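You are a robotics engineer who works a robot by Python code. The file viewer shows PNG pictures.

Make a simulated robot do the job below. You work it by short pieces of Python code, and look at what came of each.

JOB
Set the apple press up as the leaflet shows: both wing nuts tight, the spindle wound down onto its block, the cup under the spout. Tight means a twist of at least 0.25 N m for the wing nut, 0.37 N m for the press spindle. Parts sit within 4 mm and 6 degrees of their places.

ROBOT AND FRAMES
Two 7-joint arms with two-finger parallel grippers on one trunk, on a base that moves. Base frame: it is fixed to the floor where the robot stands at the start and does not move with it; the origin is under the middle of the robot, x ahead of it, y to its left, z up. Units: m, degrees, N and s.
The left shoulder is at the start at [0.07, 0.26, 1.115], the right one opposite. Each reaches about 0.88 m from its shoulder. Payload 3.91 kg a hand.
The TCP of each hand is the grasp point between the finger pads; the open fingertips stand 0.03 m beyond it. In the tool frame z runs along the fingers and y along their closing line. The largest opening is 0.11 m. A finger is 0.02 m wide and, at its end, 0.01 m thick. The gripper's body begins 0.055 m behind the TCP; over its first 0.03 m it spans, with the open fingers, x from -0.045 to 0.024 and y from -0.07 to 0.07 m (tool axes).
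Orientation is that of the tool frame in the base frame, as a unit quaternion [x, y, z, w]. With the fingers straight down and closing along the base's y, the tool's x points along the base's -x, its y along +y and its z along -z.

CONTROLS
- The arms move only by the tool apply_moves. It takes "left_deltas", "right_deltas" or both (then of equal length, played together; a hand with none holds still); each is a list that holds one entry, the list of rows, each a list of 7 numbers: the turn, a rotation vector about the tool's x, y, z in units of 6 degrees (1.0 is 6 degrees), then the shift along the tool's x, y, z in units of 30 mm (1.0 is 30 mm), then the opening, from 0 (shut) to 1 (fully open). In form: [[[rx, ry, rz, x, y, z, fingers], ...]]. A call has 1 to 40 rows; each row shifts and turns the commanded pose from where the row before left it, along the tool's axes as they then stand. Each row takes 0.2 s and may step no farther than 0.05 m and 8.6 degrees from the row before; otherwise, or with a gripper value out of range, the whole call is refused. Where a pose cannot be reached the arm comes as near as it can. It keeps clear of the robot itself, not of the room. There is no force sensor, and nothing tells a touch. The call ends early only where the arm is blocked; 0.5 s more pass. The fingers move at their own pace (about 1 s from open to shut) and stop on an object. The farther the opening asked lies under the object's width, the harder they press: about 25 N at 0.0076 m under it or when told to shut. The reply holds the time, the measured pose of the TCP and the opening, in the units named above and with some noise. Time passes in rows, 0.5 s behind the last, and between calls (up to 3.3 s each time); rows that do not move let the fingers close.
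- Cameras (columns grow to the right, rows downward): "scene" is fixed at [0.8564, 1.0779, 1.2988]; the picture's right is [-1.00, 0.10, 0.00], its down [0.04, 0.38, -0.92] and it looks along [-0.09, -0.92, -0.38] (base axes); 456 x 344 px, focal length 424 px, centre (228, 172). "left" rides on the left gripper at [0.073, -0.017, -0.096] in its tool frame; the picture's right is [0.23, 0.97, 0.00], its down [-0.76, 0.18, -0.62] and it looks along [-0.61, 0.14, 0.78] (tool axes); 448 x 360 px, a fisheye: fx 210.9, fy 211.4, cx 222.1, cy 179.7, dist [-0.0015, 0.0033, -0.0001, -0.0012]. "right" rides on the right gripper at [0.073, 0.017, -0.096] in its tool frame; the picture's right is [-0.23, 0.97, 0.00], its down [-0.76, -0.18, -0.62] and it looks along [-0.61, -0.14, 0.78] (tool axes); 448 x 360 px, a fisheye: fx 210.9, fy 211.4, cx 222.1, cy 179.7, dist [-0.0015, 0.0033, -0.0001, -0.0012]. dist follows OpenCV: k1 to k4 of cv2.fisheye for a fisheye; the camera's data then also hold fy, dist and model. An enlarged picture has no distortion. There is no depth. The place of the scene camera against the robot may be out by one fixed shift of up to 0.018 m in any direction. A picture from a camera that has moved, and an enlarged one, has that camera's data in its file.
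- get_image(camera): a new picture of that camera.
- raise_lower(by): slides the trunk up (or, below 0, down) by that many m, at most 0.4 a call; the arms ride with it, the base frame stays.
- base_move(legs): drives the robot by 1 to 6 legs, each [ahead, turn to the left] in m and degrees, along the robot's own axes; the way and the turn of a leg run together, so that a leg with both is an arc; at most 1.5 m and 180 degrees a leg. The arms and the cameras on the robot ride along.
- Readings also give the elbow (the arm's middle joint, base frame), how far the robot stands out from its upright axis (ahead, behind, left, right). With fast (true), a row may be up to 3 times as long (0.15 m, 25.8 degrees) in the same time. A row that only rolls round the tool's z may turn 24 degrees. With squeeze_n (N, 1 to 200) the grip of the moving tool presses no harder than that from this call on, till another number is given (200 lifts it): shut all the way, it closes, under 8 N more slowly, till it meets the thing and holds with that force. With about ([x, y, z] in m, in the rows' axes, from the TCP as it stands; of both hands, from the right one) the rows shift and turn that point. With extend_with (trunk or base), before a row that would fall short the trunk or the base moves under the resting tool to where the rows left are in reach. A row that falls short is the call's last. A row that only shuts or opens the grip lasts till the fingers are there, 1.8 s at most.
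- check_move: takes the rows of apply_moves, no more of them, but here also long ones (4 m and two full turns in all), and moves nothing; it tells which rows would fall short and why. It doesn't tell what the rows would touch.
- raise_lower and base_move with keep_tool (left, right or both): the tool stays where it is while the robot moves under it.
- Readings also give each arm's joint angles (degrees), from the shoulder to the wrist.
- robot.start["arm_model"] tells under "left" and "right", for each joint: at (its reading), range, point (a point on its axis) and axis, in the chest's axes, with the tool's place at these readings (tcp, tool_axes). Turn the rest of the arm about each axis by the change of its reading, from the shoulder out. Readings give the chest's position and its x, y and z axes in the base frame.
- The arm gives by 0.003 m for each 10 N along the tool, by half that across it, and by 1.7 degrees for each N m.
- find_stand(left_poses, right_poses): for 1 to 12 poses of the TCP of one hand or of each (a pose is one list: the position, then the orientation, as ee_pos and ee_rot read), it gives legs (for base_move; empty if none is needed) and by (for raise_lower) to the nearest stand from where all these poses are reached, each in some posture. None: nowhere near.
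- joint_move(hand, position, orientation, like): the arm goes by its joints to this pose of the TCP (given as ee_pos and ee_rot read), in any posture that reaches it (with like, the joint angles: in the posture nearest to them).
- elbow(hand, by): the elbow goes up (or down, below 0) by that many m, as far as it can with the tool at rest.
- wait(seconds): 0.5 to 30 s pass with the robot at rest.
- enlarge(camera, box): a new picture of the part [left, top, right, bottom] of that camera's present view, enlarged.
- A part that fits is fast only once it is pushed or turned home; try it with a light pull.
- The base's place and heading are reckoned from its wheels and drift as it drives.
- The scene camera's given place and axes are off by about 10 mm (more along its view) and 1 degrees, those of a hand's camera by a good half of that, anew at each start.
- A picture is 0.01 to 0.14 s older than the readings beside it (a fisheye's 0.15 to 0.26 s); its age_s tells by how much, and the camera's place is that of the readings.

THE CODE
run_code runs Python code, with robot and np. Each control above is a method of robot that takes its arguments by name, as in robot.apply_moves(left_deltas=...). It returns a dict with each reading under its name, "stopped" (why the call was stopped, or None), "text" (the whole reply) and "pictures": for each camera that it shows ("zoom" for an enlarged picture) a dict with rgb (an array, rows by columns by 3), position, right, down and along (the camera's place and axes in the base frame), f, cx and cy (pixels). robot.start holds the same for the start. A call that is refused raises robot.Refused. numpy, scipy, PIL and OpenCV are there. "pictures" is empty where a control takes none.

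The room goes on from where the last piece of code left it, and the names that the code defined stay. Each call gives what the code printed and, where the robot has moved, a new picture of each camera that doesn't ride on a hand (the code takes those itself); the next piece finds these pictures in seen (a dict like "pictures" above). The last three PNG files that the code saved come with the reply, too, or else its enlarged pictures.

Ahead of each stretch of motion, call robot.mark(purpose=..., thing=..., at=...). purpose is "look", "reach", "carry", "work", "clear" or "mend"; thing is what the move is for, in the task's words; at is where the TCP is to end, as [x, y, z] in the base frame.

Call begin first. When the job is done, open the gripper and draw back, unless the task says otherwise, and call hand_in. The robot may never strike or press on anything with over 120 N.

Request:
begin()

```text
The code runs in /workdir/runs/start0.
time: 0.0
left_ee_pos: [0.3735, 0.0978, 1.1592]
left_ee_rot: [0.0, 1.0, 0.0, 0.0]
left_opening: 0.11
left_joint angles: [142.9, 17.0, -95.5, 113.7, -76.8, 50.2, -169.7]
left_elbow: [0.2953, 0.343, 1.4095]
right_ee_pos: [0.4185, -0.321, 1.1605]
right_ee_rot: [0.001, 1.0, 0.0, 0.0]
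right_opening: 0.1101
right_joint angles: [-18.3, 146.7, 42.0, 112.0, -72.3, 51.1, 151.5]
right_elbow: [0.1948, -0.4503, 1.4175]
trunk travel left (down, up): [-0.625, 0.315]
robot x, y, heading: [0.0008, 0.0001, -0.4]
stands out: [0.472, 0.284, 0.4, 0.531]
chest position: [-0.0003, 0.0005, 1.1148]
chest axes: [[1.0, 0.0, -0.0001], [0.0, 1.0, 0.0001], [0.0001, -0.0001, 1.0]]
at 0 s; pictures: scene
```

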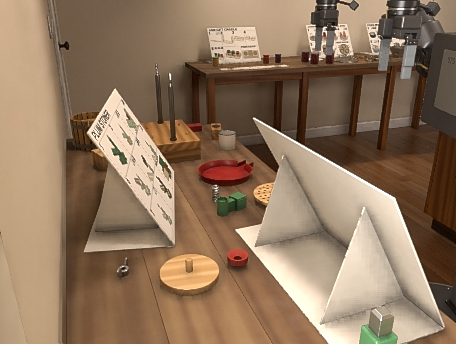

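```python
import numpy as np, cv2
from PIL import Image
print(robot.start.keys())
print(robot.start['arm_model'])
def save(p,name,scale=2):
    im=Image.fromarray(p['rgb']); im=im.resize((im.width*scale,im.height*scale),Image.LANCZOS); im.save(name)
P={}
for c in ['scene','left','right']:
    r=robot.get_image(camera=c)
    p=r['pictures'][c]; P[c]=p
    print(c,{k:v for k,v in p.items() if k!='rgb'})
    save(p,c+'.png')
```

```text
dict_keys(['stopped', 'text', 'time', 'left_ee_pos', 'left_ee_rot', 'left_opening', 'left_joint angles', 'left_elbow', 'right_ee_pos', 'right_ee_rot', 'right_opening', 'right_joint angles', 'right_elbow', 'trunk travel left (down, up)', 'robot x, y, heading', 'stands out', 'chest position', 'chest axes', 'pictures', 'arm_model'])
{'left': {'at': [142.86, 17.05, -95.49, 113.67, -76.78, 50.17, -169.71], 'range': [[-66.0, 170.0], [-23.0, 147.0], [-147.0, 147.0], [2.0, 144.0], [-84.0, 84.0], [-115.0, 115.0], [-172.0, 172.0]], 'point': [[0.0699, 0.1879, 0.0001], [0.0699, 0.2602, 0.0001], [0.1354, 0.2935, 0.0866], [0.2961, 0.3417, 0.2939], [0.3155, 0.1086, 0.2839], [0.3741, 0.098, 0.2343], [0.3741, 0.0979, 0.1793]], 'axis': [[0.0, -1.0, 0.0001], [-0.7972, 0.0001, 0.6037], [-0.5771, -0.2933, -0.7622], [0.7767, 0.0914, -0.6233], [-0.6299, 0.1134, -0.7683], [0.178, 0.984, -0.0007], [-0.0005, 0.0008, 1.0]], 'slides': [False, False, False, False, False, False, False], 'tcp': [0.3742, 0.0978, 0.0443], 'tool_axes': [[-1.0, -0.0007, -0.0005], [-0.0007, 1.0, -0.0008], [0.0005, -0.0008, -1.0]]}, 'right': {'at': [-18.27, 146.68, 41.97, 112.03, -72.31, 51.14, 151.52], 'range': [[-66.0, 170.0], [-23.0, 147.0], [-147.0, 147.0], [2.0, 144.0], [-84.0, 84.0], [-115.0, 115.0], [-172.0, 172.0]], 'point': [[0.0699, -0.1877, 0.0001], [0.0699, -0.2601, 0.0001], [0.0996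, -0.3224, 0.0902], [0.1944, -0.4506, 0.304], [0.3653, -0.2918, 0.284], [0.4184, -0.3207, 0.2354], [0.4184, -0.3207, 0.1804]], 'axis': [[0.0, -1.0, 0.0001], [-0.9496, 0.0, 0.3133], [0.2618, -0.5493, 0.7936], [-0.507, 0.6214, 0.5974], [0.5508, -0.2996, 0.779], [0.4776, 0.8786, 0.0001], [0.0006, -0.0002, -1.0]], 'slides': [False, False, False, False, False, False, False], 'tcp': [0.4185, -0.3207, 0.0454], 'tool_axes': [[-1.0, 0.001, -0.0006], [0.001, 1.0, -0.0002], [0.0006, -0.0002, -1.0]]}}
scene {'position': array([0.8564, 1.0779, 1.2988]), 'right': array([-0.9954,  0.0954,  0.    ]), 'down': array([ 0.0363,  0.3794, -0.9245]), 'along': array([-0.0882, -0.9203, -0.3812]), 'f': 424.1, 'cx': 228.0, 'cy': 172.0, 'age_s': 0.042}
left {'position': array([0.3021, 0.0793, 1.2549]), 'right': array([-2.271e-01,  9.739e-01,  4.000e-04]), 'down': array([0.7618, 0.1774, 0.623 ]), 'along': array([ 0.6066,  0.1418, -0.7822]), 'f': 210.9, 'cx': 222.1, 'cy': 179.7, 'fy': 211.4, 'dist': array([-0.0015,  0.0033, -0.0001, -0.0012]), 'model': 'fisheye', 'age_s': 0.178}
right {'position': array([ 0.346 , -0.3033,  1.2551]), 'right': array([ 2.284e-01,  9.735e-01, -1.000e-04]), 'down': array([ 0.7616, -0.1786,  0.6228]), 'along': array([ 0.6064, -0.1424, -0.7824]), 'f': 210.9, 'cx': 222.1, 'cy': 179.7, 'fy': 211.4, 'dist': array([-0.0015,  0.0033, -0.0001, -0.0012]), 'model': 'fisheye', 'age_s': 0.183}
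at 0 s; pictures: scene.png, left.png, right.png
```

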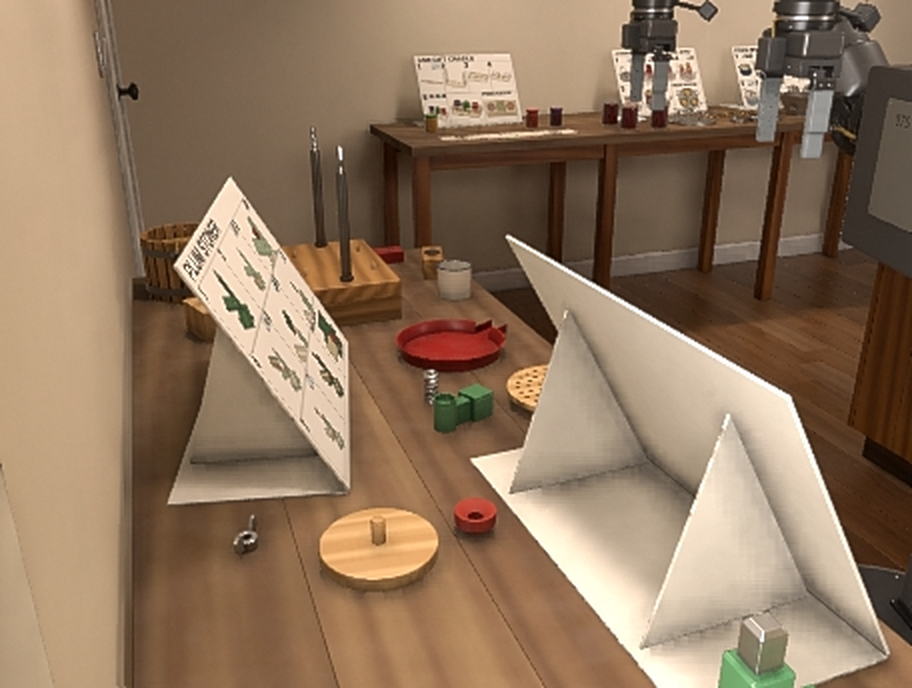

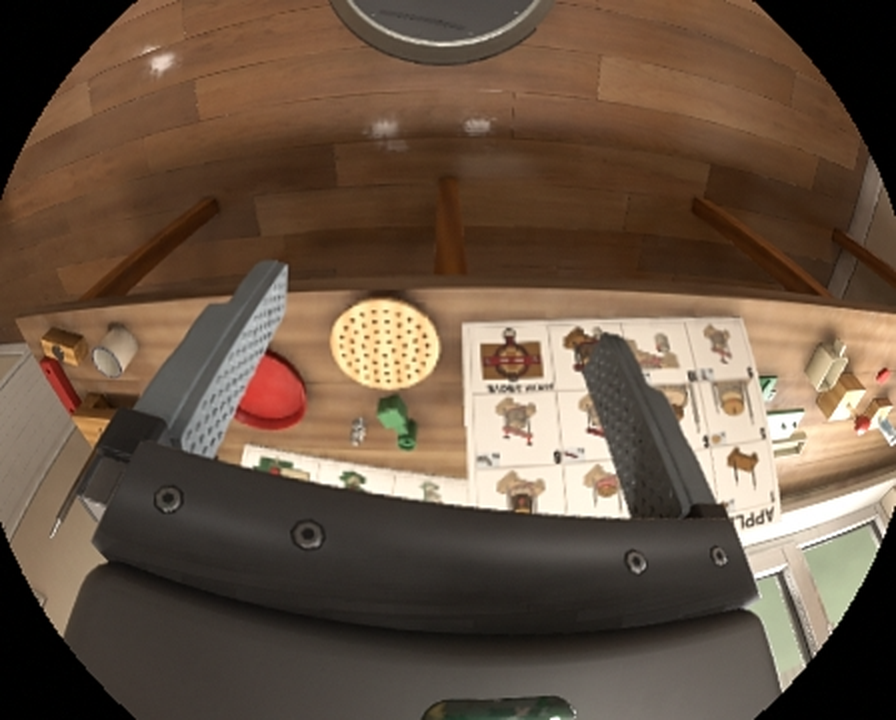

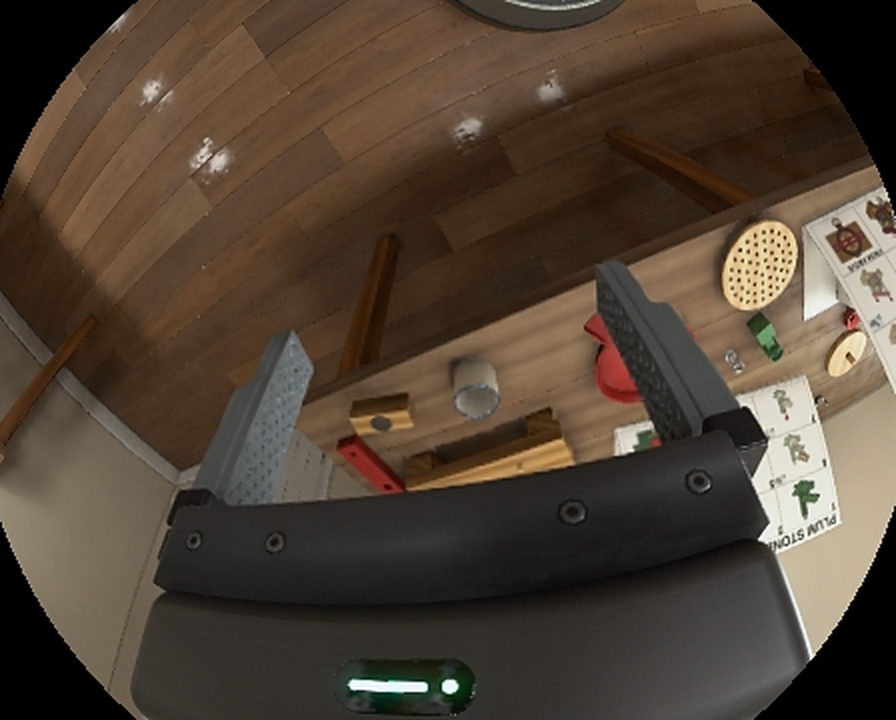

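```python
def zoom(c,box,name,rot=False,scale=2):
    r=robot.enlarge(camera=c,box=box)
    p=r['pictures']['zoom']
    im=Image.fromarray(p['rgb'])
    if rot: im=im.rotate(180)
    im=im.resize((int(im.width*scale),int(im.height*scale)),Image.LANCZOS); im.save(name)
    return p
p=zoom('left',[225,150,395,275],'z1.png',True)
print({k:v for k,v in p.items() if k!='rgb'},p['rgb'].shape)
p=zoom('left',[228,158,300,218],'z2.png',True)
p=zoom('left',[228,200,310,262],'z3.png',True)
```

```text
{'position': array([0.3021, 0.0793, 1.2549]), 'right': array([-2.271e-01,  9.739e-01,  4.000e-04]), 'down': array([0.7618, 0.1774, 0.623 ]), 'along': array([ 0.6066,  0.1418, -0.7822]), 'f': 381.4, 'cx': -5.3, 'cy': 134.6, 'age_s': 0.178} (448, 448, 3)
at 0 s; pictures: z1.png, z2.png, z3.png
```

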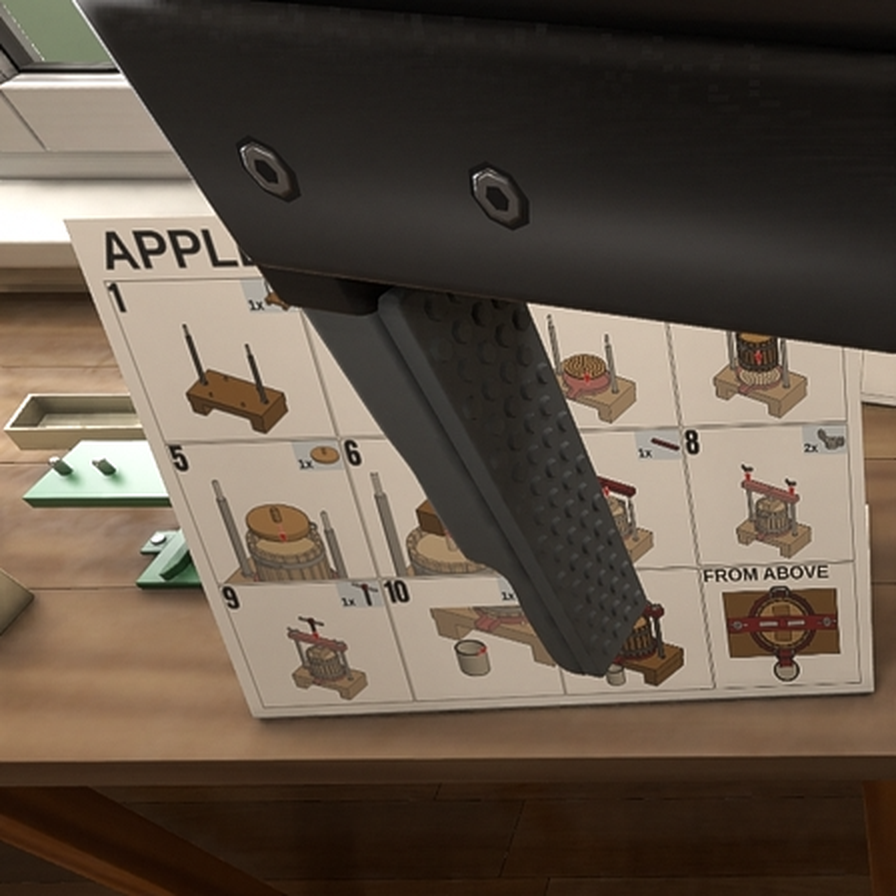

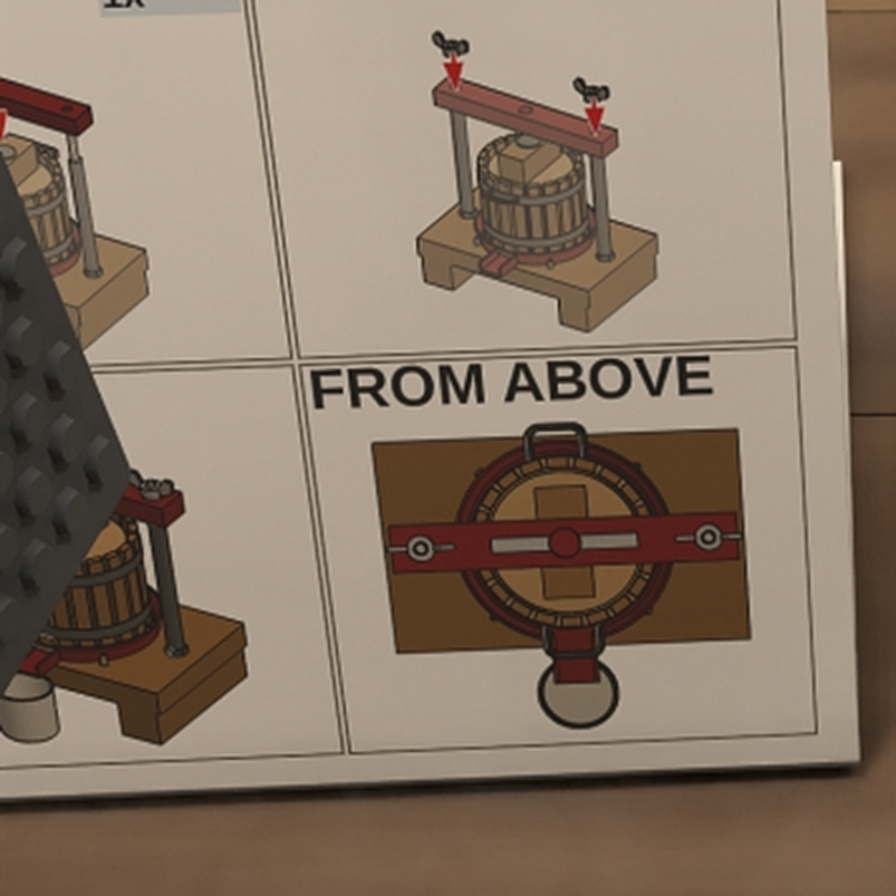

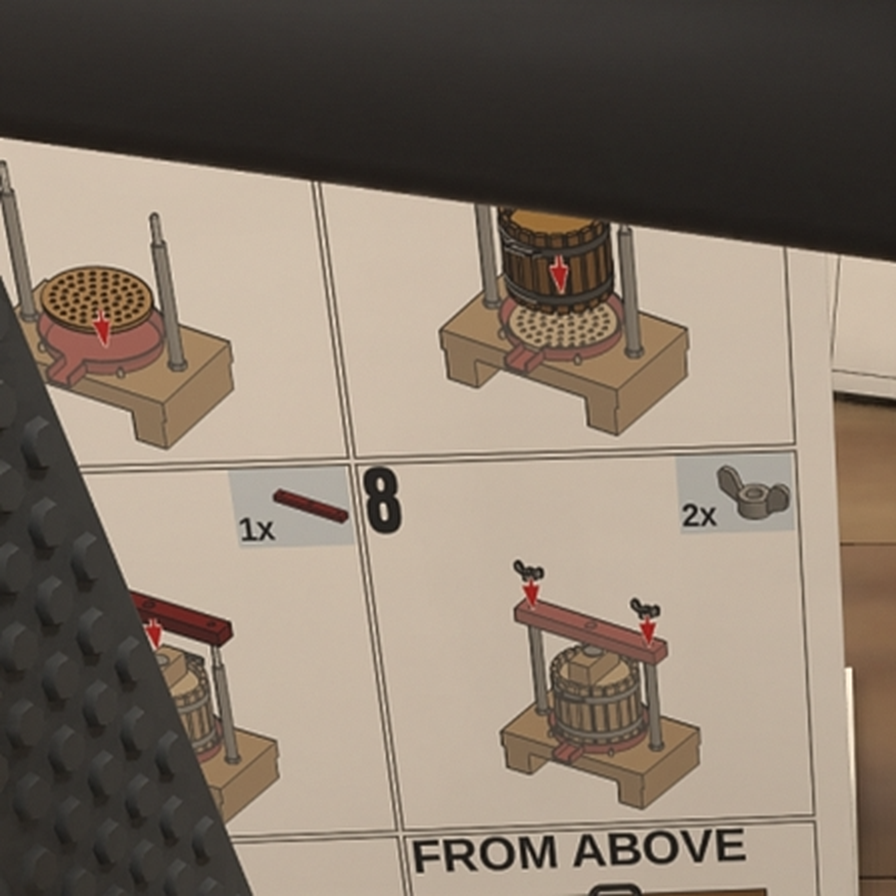

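```python
p=zoom('left',[325,190,385,250],'z1.png',True)
p=zoom('left',[310,155,375,215],'z2.png',True)
p=zoom('right',[385,85,448,205],'z3.png',True)
```

```text
at 0 s; pictures: z1.png, z2.png, z3.png
```

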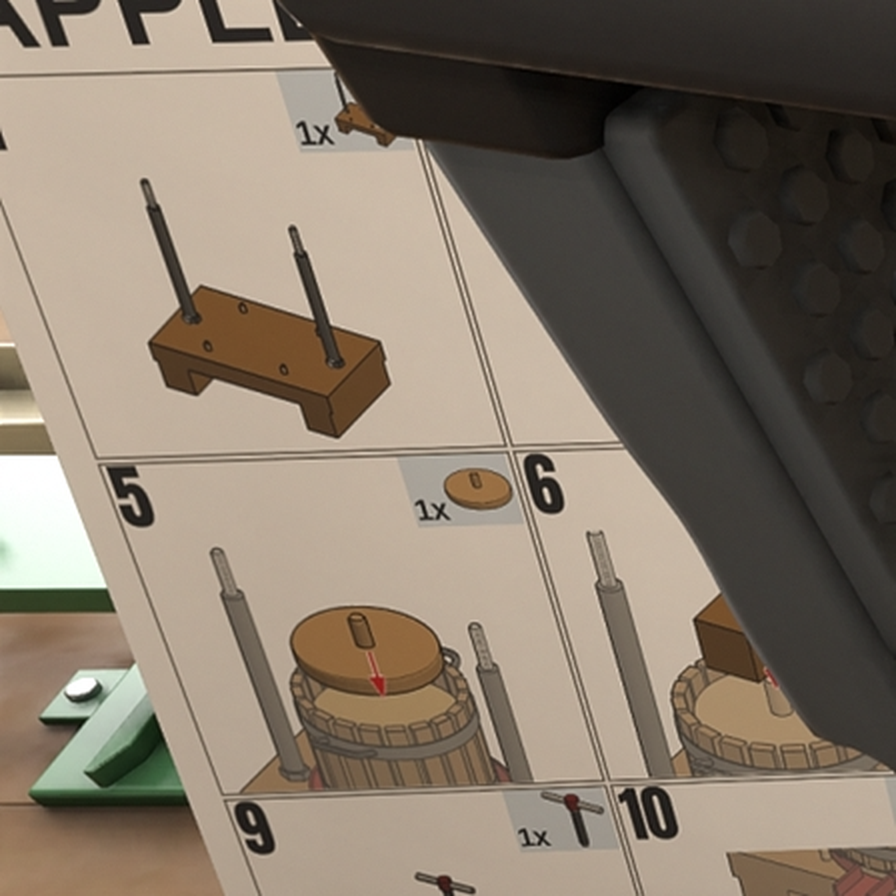

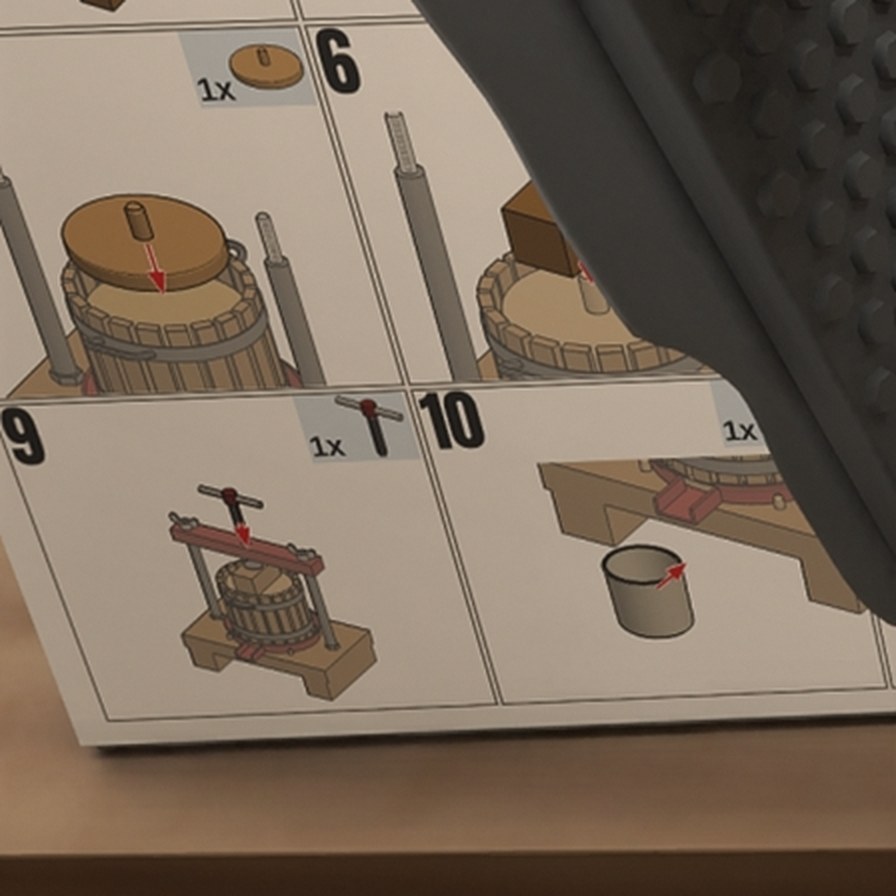

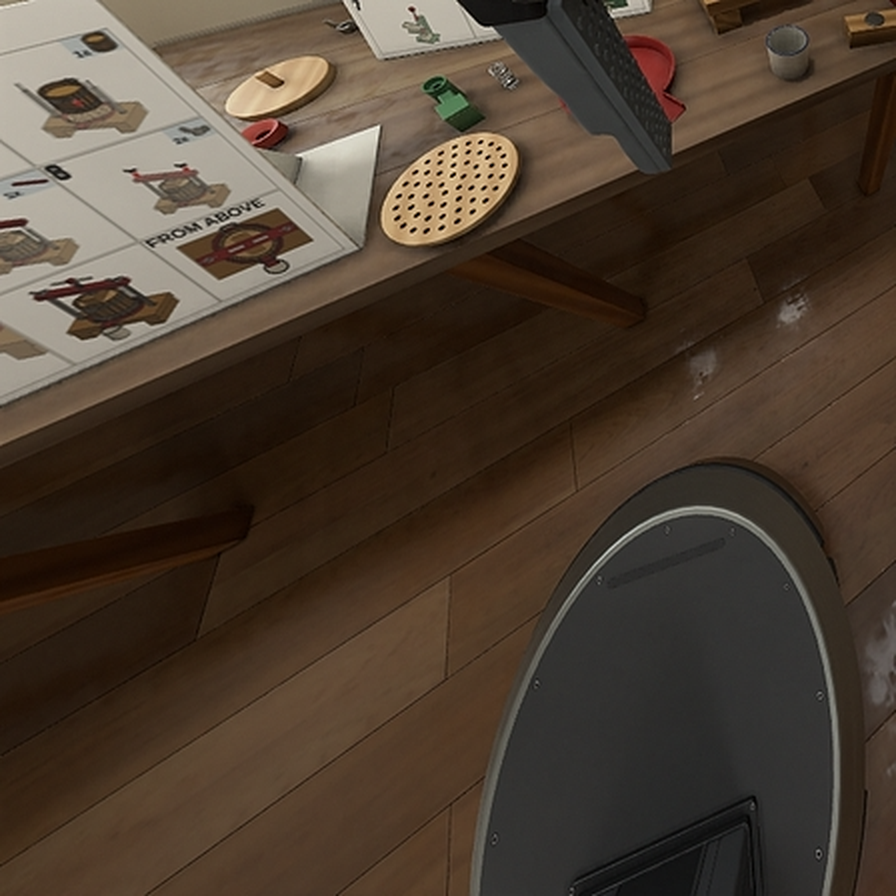

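```python
p=zoom('scene',[60,55,260,205],'z1.png')
p=zoom('scene',[95,215,265,320],'z2.png')
p=zoom('right',[150,150,330,260],'z3.png',True)
```

```text
at 0 s; pictures: z1.png, z2.png, z3.png
```

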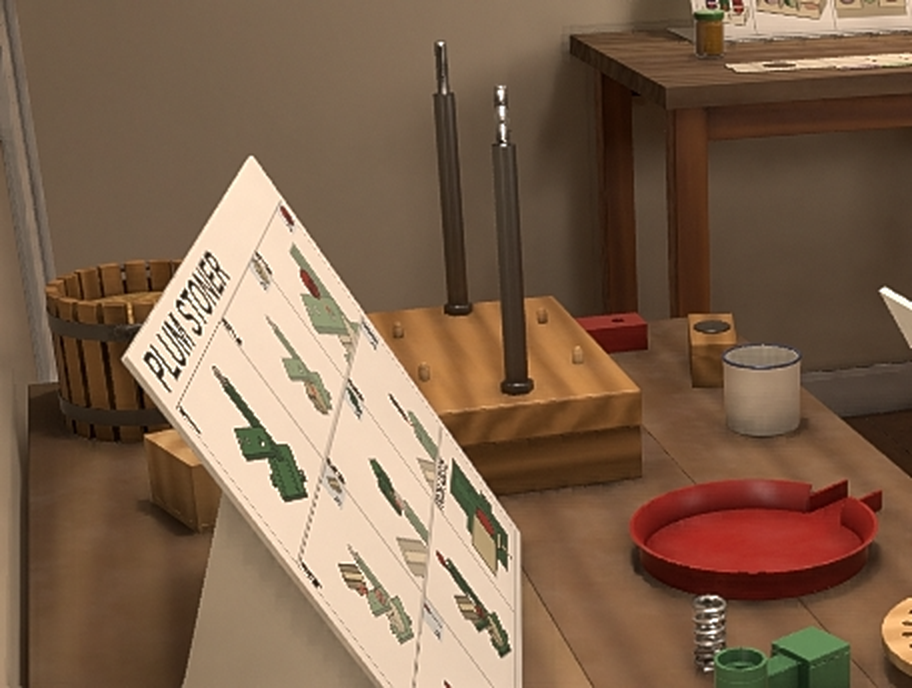

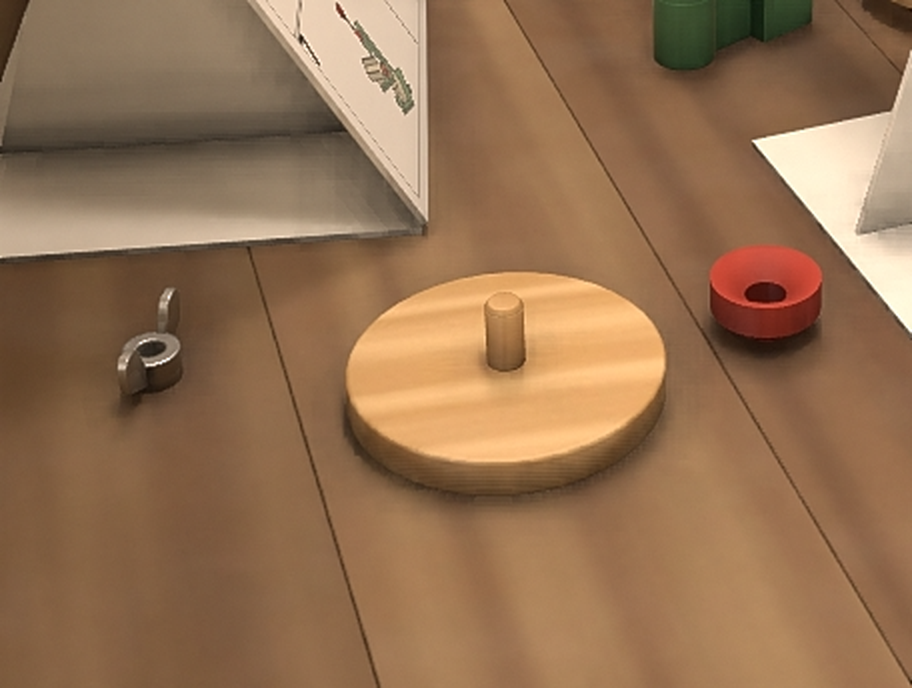

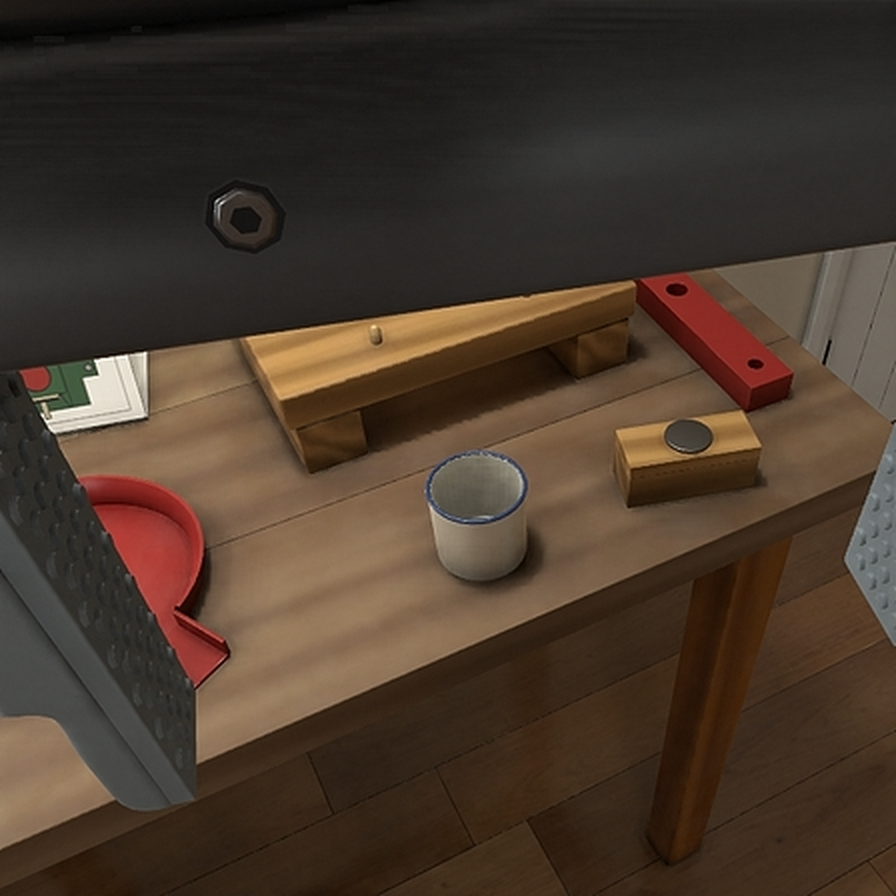

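```python
from scipy.spatial.transform import Rotation as Rot
def ray(p,u,v):
    fx=p['f']; fy=p.get('fy',fx)
    x=(u-p['cx'])/fx; y=(v-p['cy'])/fy
    if p.get('model')=='fisheye':
        k=p['dist']; td=np.hypot(x,y); t=td
        for _ in range(20):
            t=td/(1+k[0]*t**2+k[1]*t**4+k[2]*t**6+k[3]*t**8)
        s=np.sin(t)/max(td,1e-9)
        d=np.array([x*s,y*s,np.cos(t)])
    else: d=np.array([x,y,1.])
    d=d[0]*np.array(p['right'])+d[1]*np.array(p['down'])+d[2]*np.array(p['along'])
    return np.array(p['position']),d/np.linalg.norm(d)
def onz(p,u,v,z):
    o,d=ray(p,u,v); return o+d*(z-o[2])/d[2]
def proj(p,X):
    X=np.atleast_2d(X)-np.array(p['position'])
    x=X@np.array(p['right']); y=X@np.array(p['down']); z=X@np.array(p['along'])
    fx=p['f']; fy=p.get('fy',fx)
    if p.get('model')=='fisheye':
        r=np.hypot(x,y); t=np.arctan2(r,z); k=p['dist']
        td=t*(1+k[0]*t**2+k[1]*t**4+k[2]*t**6+k[3]*t**8)
        return np.c_[p['cx']+fx*td*x/r,p['cy']+fy*td*y/r]
    return np.c_[p['cx']+fx*x/z,p['cy']+fy*y/z]
def tri(rays):
    A=np.zeros((3,3));b=np.zeros(3)
    for o,d in rays:
        M=np.eye(3)-np.outer(d,d);A+=M;b+=M@o
    X=np.linalg.solve(A,b)
    return X,[float(np.linalg.norm(np.cross(X-o,d))) for o,d in rays]
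np.set_printoptions(precision=4,suppress=True)
# common features
S,L,R=P['scene'],P['left'],P['right']
print('drain',tri([ray(L,385/2,343/2),ray(R,760/2,265/2)]))
print('cup rim',tri([ray(L,108/2,362/2),ray(R,477/2,401/2),ray(S,454/2,265/2)]))
print('block disc',tri([ray(L,59/2,352/2),ray(R,381/2,423/2),ray(S,431/2,250/2)]))
print('peg top',tri([ray(R,851/2,361/2),ray(S,378/2,520/2)]))
print('spring',tri([ray(L,358/2,430/2),ray(R,735/2,360/2),ray(S,431/2,385/2)]))
Z={}
Z['a']=zoom('left',[150,135,230,235],'z1.png',True)
Z['b']=zoom('left',[370,150,448,240],'z2.png',True)
Z['c']=zoom('left',[0,150,90,280],'z3.png',True)
```

```text
drain (array([0.6262, 0.0774, 0.8196]), [0.003637413050350908, 0.003637413050350764])
cup rim (array([ 0.7255, -0.3486,  0.862 ]), [0.0026108922271791406, 0.0014958152608950514, 0.0040625373045987965])
block disc (array([ 0.7538, -0.4932,  0.8463]), [0.001964791027047051, 0.001523119472060742, 0.0012070095002345552])
peg top (array([0.8629, 0.3851, 0.8299]), [0.002890143366227897, 0.002890143366227777])
spring (array([0.7926, 0.062 , 0.8235]), [0.00722798742277941, 0.0051796112334601, 0.002593690305032913])
at 0 s; pictures: z1.png, z2.png, z3.png
```

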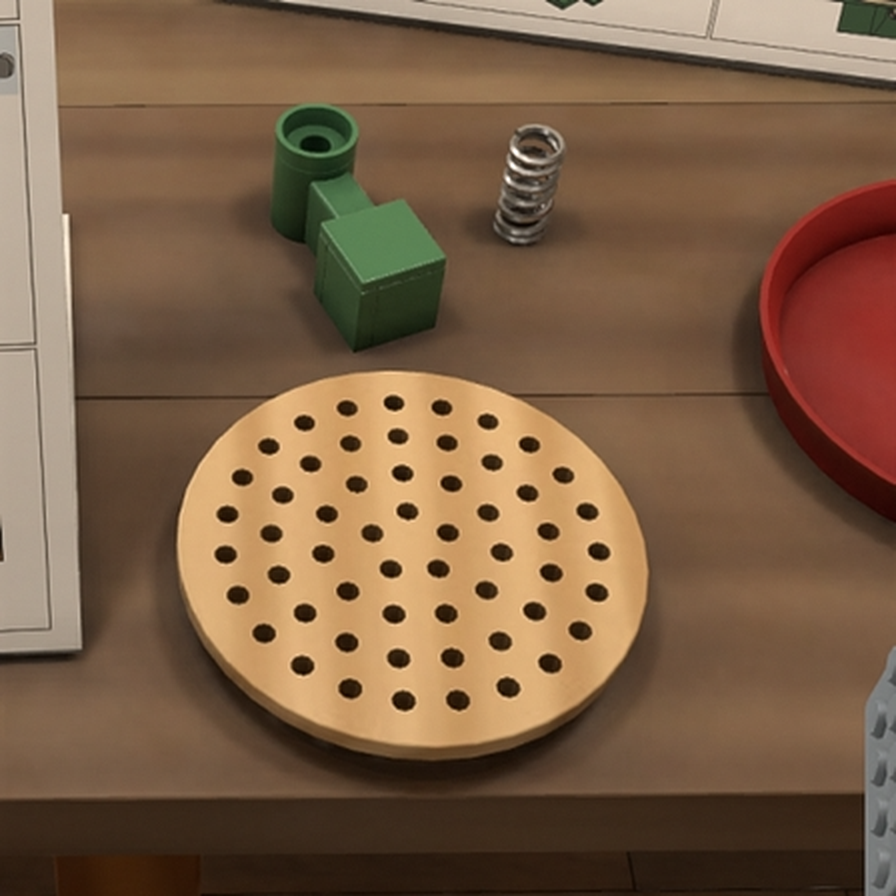

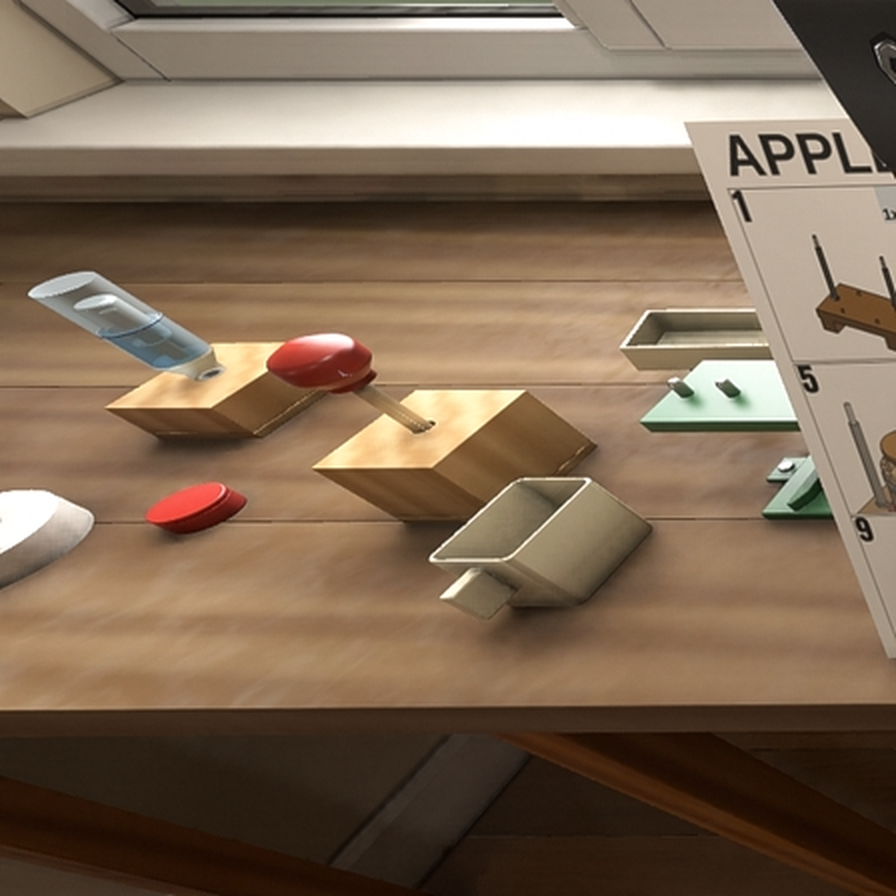

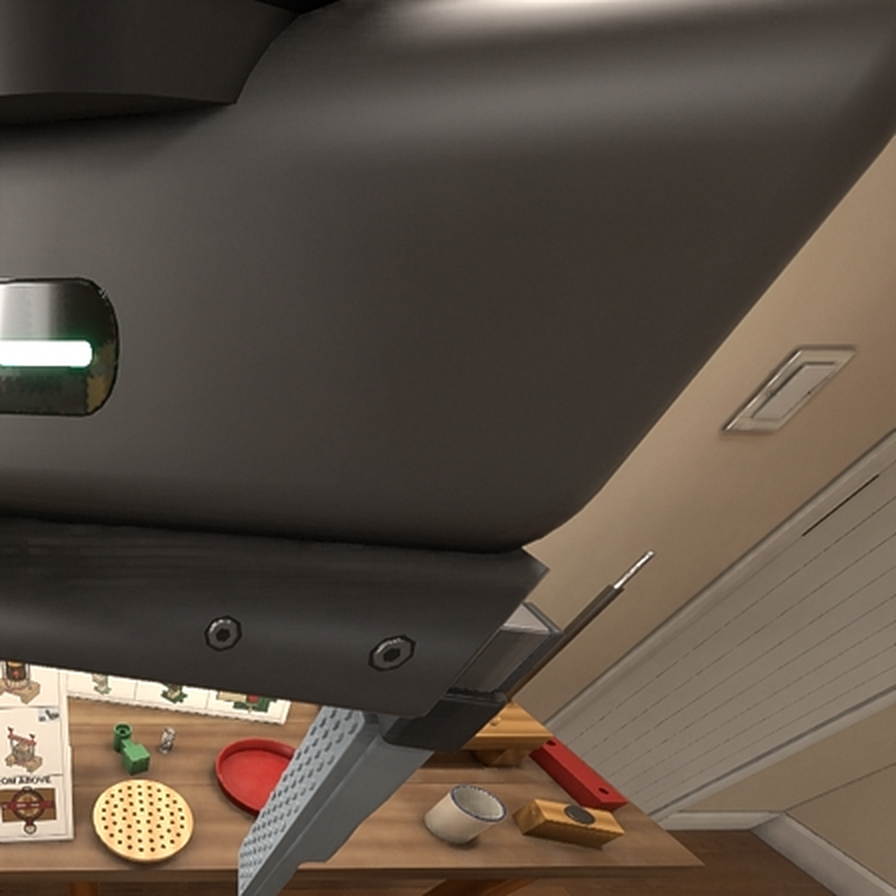

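```python
def topdown(p,z,s0,s1,d0,d1,res,ang):
    a=np.radians(ang); D=np.array([np.cos(a),np.sin(a),0]); Sv=np.array([-np.sin(a),np.cos(a),0])
    ss=np.arange(s1,s0,-res); dd=np.arange(d1,d0,-res)
    SS,DD=np.meshgrid(ss,dd)
    X=SS.reshape(-1,1)*Sv+DD.reshape(-1,1)*D+np.array([0,0,z])
    uv=proj(p,X).astype(np.float32)
    im=cv2.remap(p['rgb'],uv[:,0].reshape(SS.shape),uv[:,1].reshape(SS.shape),cv2.INTER_CUBIC)
    im=np.ascontiguousarray(im)
    for s in np.arange(np.ceil(s0*10),s1*10)/10:
        u=int((s1-s)/res); cv2.line(im,(u,0),(u,im.shape[0]),(0,255,255),1); cv2.putText(im,'%.1f'%s,(u+2,12),0,0.4,(255,255,0),1)
    for d in np.arange(np.ceil(d0*10),d1*10)/10:
        v=int((d1-d)/res); cv2.line(im,(0,v),(im.shape[1],v),(0,255,255),1); cv2.putText(im,'%.1f'%d,(2,v-2),0,0.4,(255,255,0),1)
    return im
for u,v in [(16,318),(200,299),(400,286),(600,290),(850,322)]:
    print('edge L',onz(L,u/2,v/2,0.80))
for u,v in [(300,405),(580,291),(860,172)]:
    print('edge R',onz(R,u/2,v/2,0.80))
for u,v in [(133,680),(133,290),(440,247),(905,660)]:
    print('edge S',onz(S,u/2,v/2,0.80))
ims=[topdown(p,0.80,-0.95,0.7,0.4,1.2,0.0015,13) for p in (L,R,S)]
for i,im in enumerate(ims): Image.fromarray(im).save(f'm{i}.png')
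```

```text
edge L [ 0.7441 -0.6764  0.8   ]
edge L [ 0.6276 -0.193   0.8   ]
edge L [0.5554 0.0829 0.8   ]
edge L [0.4991 0.3306 0.8   ]
edge L [0.3962 0.8797 0.8   ]
edge R [ 0.7362 -0.6295  0.8   ]
edge R [ 0.6302 -0.1928  0.8   ]
edge R [0.4945 0.2951 0.8   ]
edge S [1.0601 0.5398 0.8   ]
edge S [ 1.3029 -0.4398  0.8   ]
edge S [ 0.7232 -0.6703  0.8   ]
edge S [0.4429 0.5772 0.8   ]
at 0 s; pictures: m0.png, m1.png, m2.png
```

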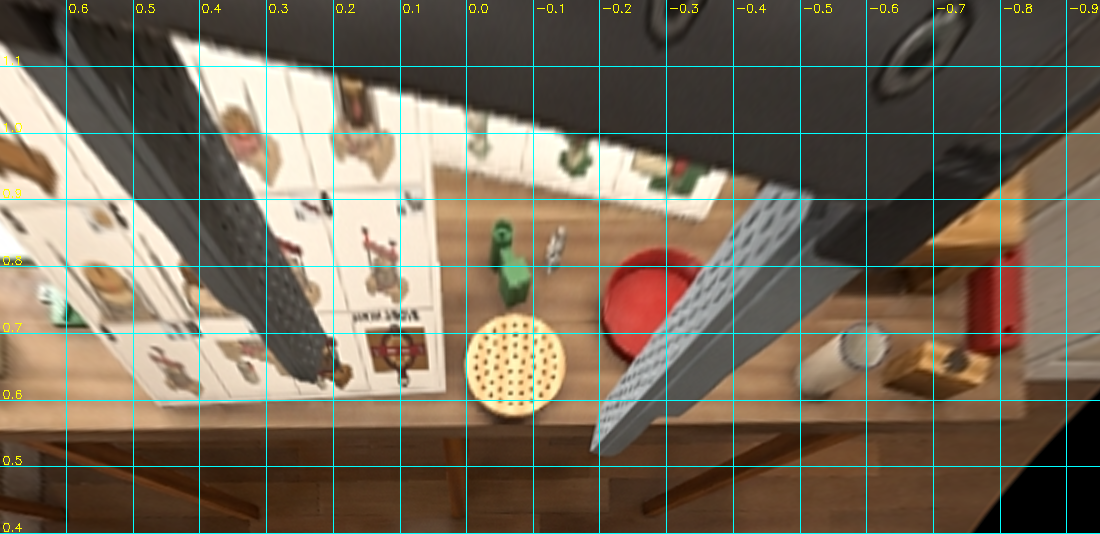

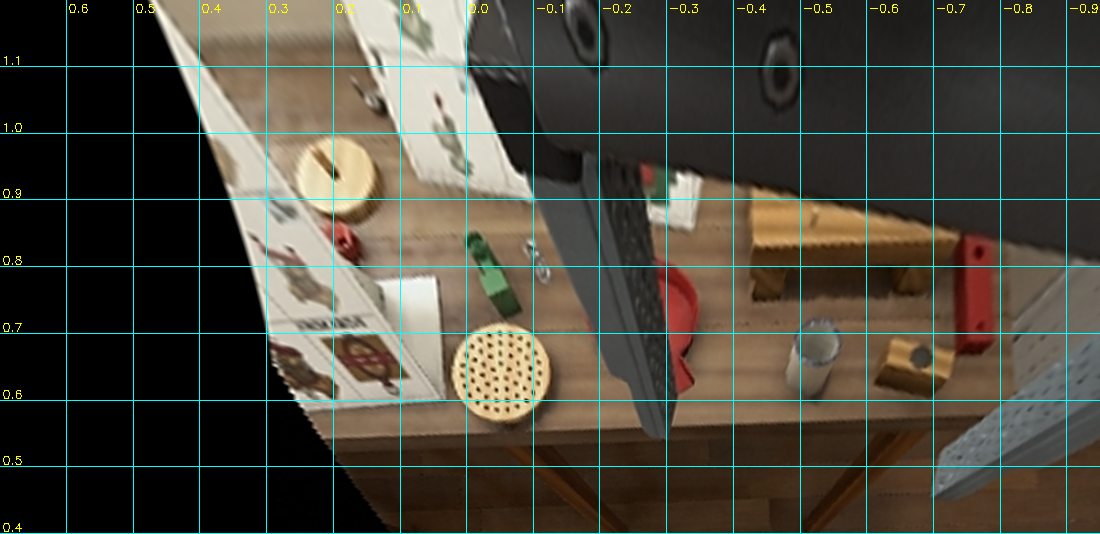

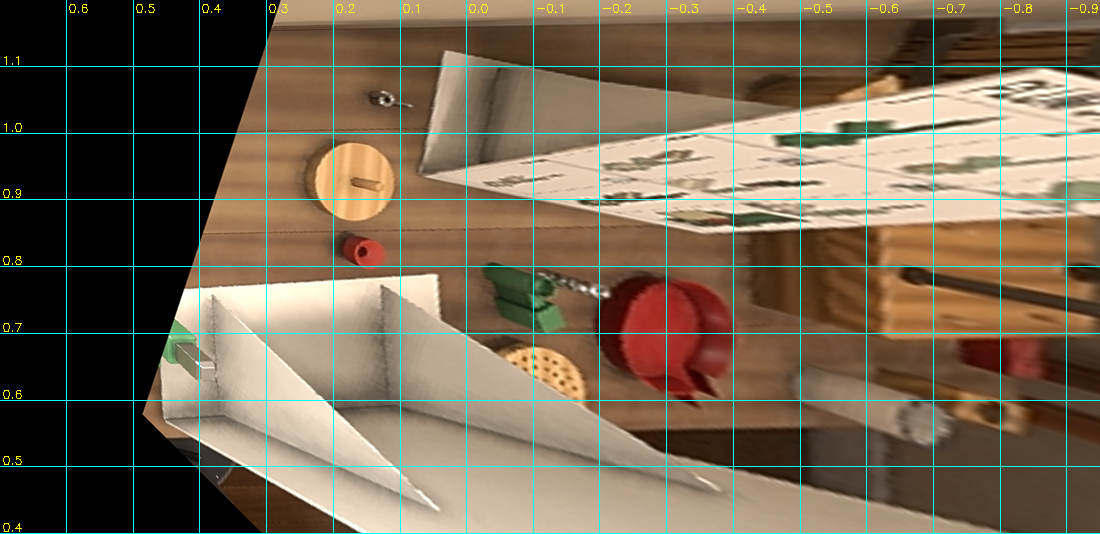

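```python
Z['d']=zoom('scene',[235,165,311,222],'z1.png')
Z['e']=zoom('scene',[60,100,136,180],'z2.png')
Z['f']=zoom('right',[352,102,408,162],'z3.png',True)
```

```text
at 0 s; pictures: z1.png, z2.png, z3.png
```

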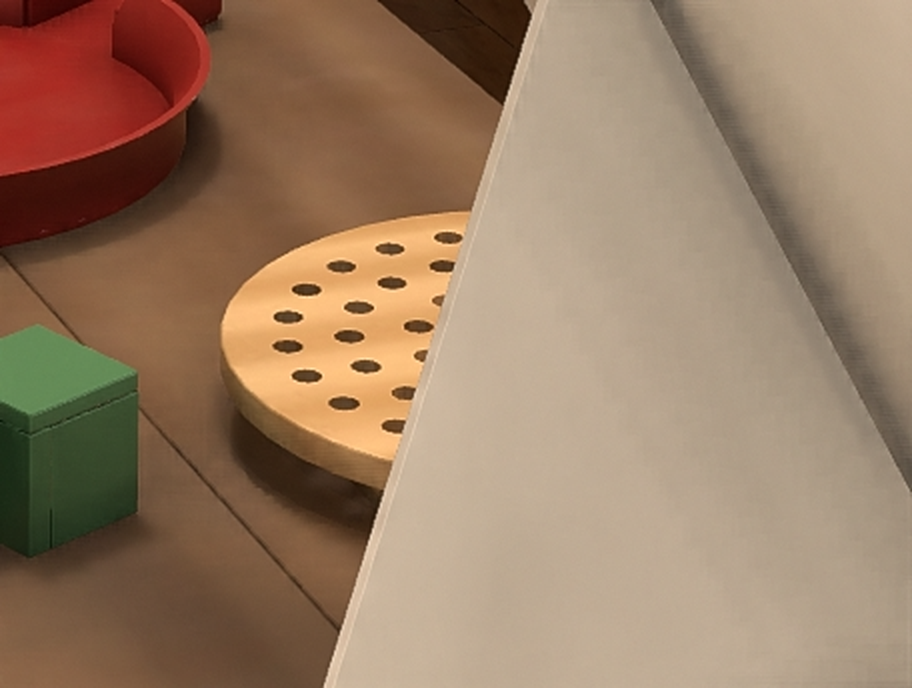

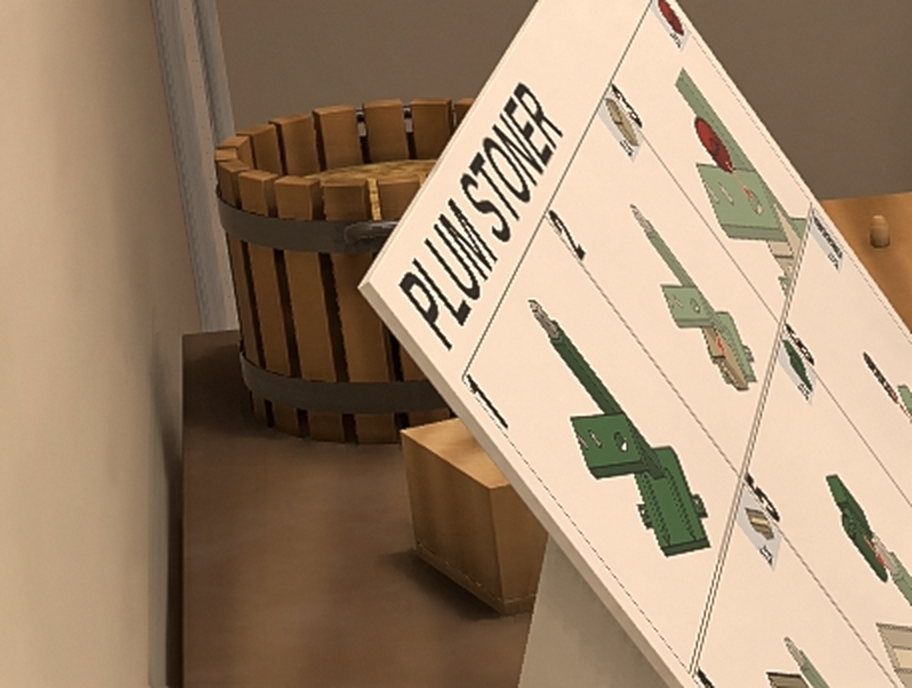

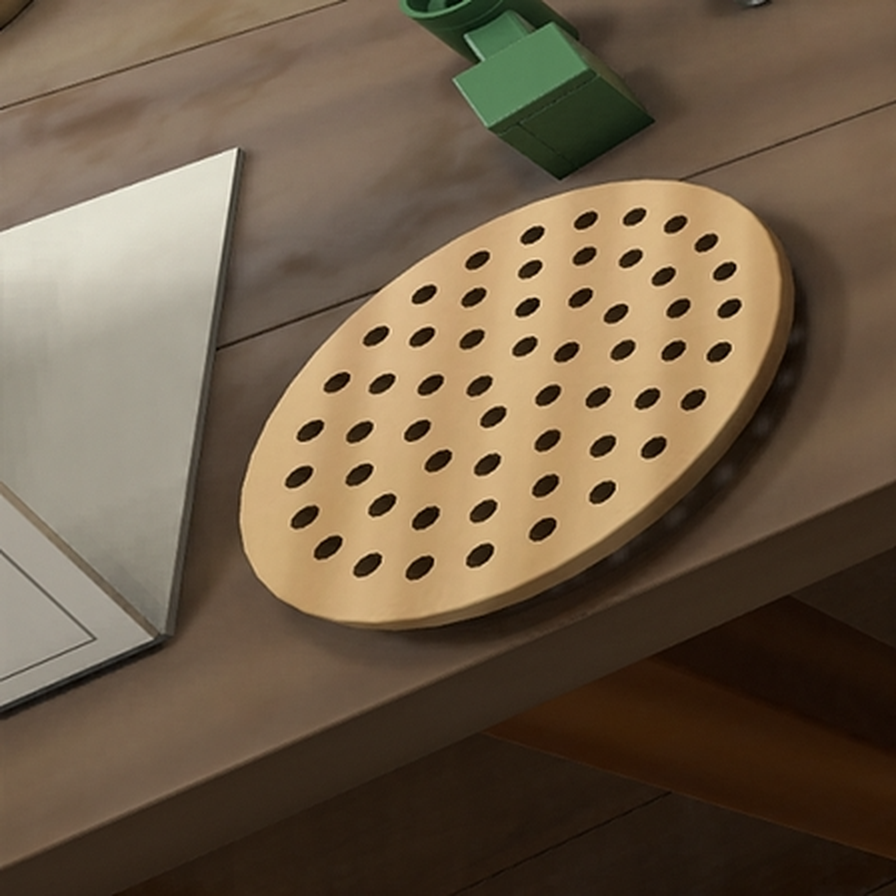

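```python
from scipy.optimize import least_squares
AM=robot.start['arm_model']
def rotm(a,t):
    a=np.array(a,float);a/=np.linalg.norm(a);K=np.array([[0,-a[2],a[1]],[a[2],0,-a[0]],[-a[1],a[0],0]])
    return np.eye(3)+np.sin(t)*K+(1-np.cos(t))*K@K
def fk(h,q,pts=False):
    m=AM[h];Rm=np.eye(3);t=np.zeros(3);Ps=[];As=[]
    for i in range(7):
        p=np.array(m['point'][i]);Ps.append(Rm@p+t);As.append(Rm@np.array(m['axis'][i]))
        Ri=rotm(m['axis'][i],np.radians(q[i]-m['at'][i]))
        t=Rm@(p-Ri@p)+t;Rm=Rm@Ri
    tcp=Rm@np.array(m['tcp'])+t;Rt=Rm@np.array(m['tool_axes']).T
    return (tcp,Rt,np.array(Ps),np.array(As)) if pts else (tcp,Rt)
for h in ['left','right']:
    tcp,Rt,Ps,As=fk(h,np.zeros(7),True)
    print(h,tcp,'\n',Rt,'\n',Ps,'\n',As)
def ik(h,p,Rt,q0,margin=3,it=60):
    rg=np.array(AM[h]['range']);lo=rg[:,0]+margin;hi=rg[:,1]-margin
    q=np.clip(np.array(q0,float),lo,hi)
    for k in range(it):
        t,Rc,Ps,As=fk(h,q,True)
        e=np.r_[p-t,0.2*Rot.from_matrix(Rt@Rc.T).as_rotvec()]
        if np.linalg.norm(e)<2e-4: break
        J=np.vstack([np.cross(As,t-Ps).T,0.2*As.T])
        act=np.ones(7,bool)
        for _ in range(3):
            Ja=J*act
            dq=Ja.T@np.linalg.solve(Ja@Ja.T+1e-4*np.eye(6),e)
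            bad=((q<=lo+1e-6)&(dq<0))|((q>=hi-1e-6)&(dq>0))
            if not bad.any():break
            act&=~bad
        dq=np.degrees(dq);m=np.abs(dq).max()
        if m>20:dq*=20/m
        q=np.clip(q+dq,lo,hi)
    return q,np.linalg.norm(e)
Z['g']=zoom('scene',[380,0,456,260],'z1.png')
```

```text
left [ 0.0701  0.2601 -0.8779] 
 [[-1.     -0.0001  0.0001]
 [-0.0001  1.     -0.0002]
 [-0.0001 -0.0002 -1.    ]] 
 [[ 0.0699  0.1879  0.0001]
 [ 0.0699  0.2602  0.0001]
 [ 0.0699  0.2602 -0.1134]
 [ 0.101   0.2602 -0.3783]
 [ 0.07    0.2601 -0.6103]
 [ 0.07    0.2601 -0.6879]
 [ 0.07    0.2601 -0.7429]] 
 [[ 0.     -1.      0.0001]
 [ 1.      0.      0.0001]
 [-0.0002  0.0001  1.    ]
 [ 0.     -1.0001  0.0001]
 [ 1.      0.      0.0002]
 [ 0.     -1.      0.0002]
 [-0.0001  0.0002  1.    ]]
right [ 0.0701 -0.2602 -0.878 ] 
 [[-1.     -0.0001  0.0001]
 [-0.0001  1.     -0.    ]
 [-0.0001 -0.     -1.    ]] 
 [[ 0.0699 -0.1877  0.0001]
 [ 0.0699 -0.2601  0.0001]
 [ 0.0699 -0.2602 -0.1134]
 [ 0.1009 -0.2602 -0.3783]
 [ 0.07   -0.2602 -0.6104]
 [ 0.07   -0.2602 -0.688 ]
 [ 0.07   -0.2602 -0.743 ]] 
 [[ 0.     -1.      0.0001]
 [-0.9999 -0.     -0.0002]
 [ 0.0002 -0.     -1.    ]
 [ 0.0002 -1.      0.    ]
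 [-1.     -0.0001 -0.0002]
 [ 0.0002 -1.      0.    ]
 [ 0.0001 -0.     -1.    ]]
at 0 s; pictures: z1.png
```

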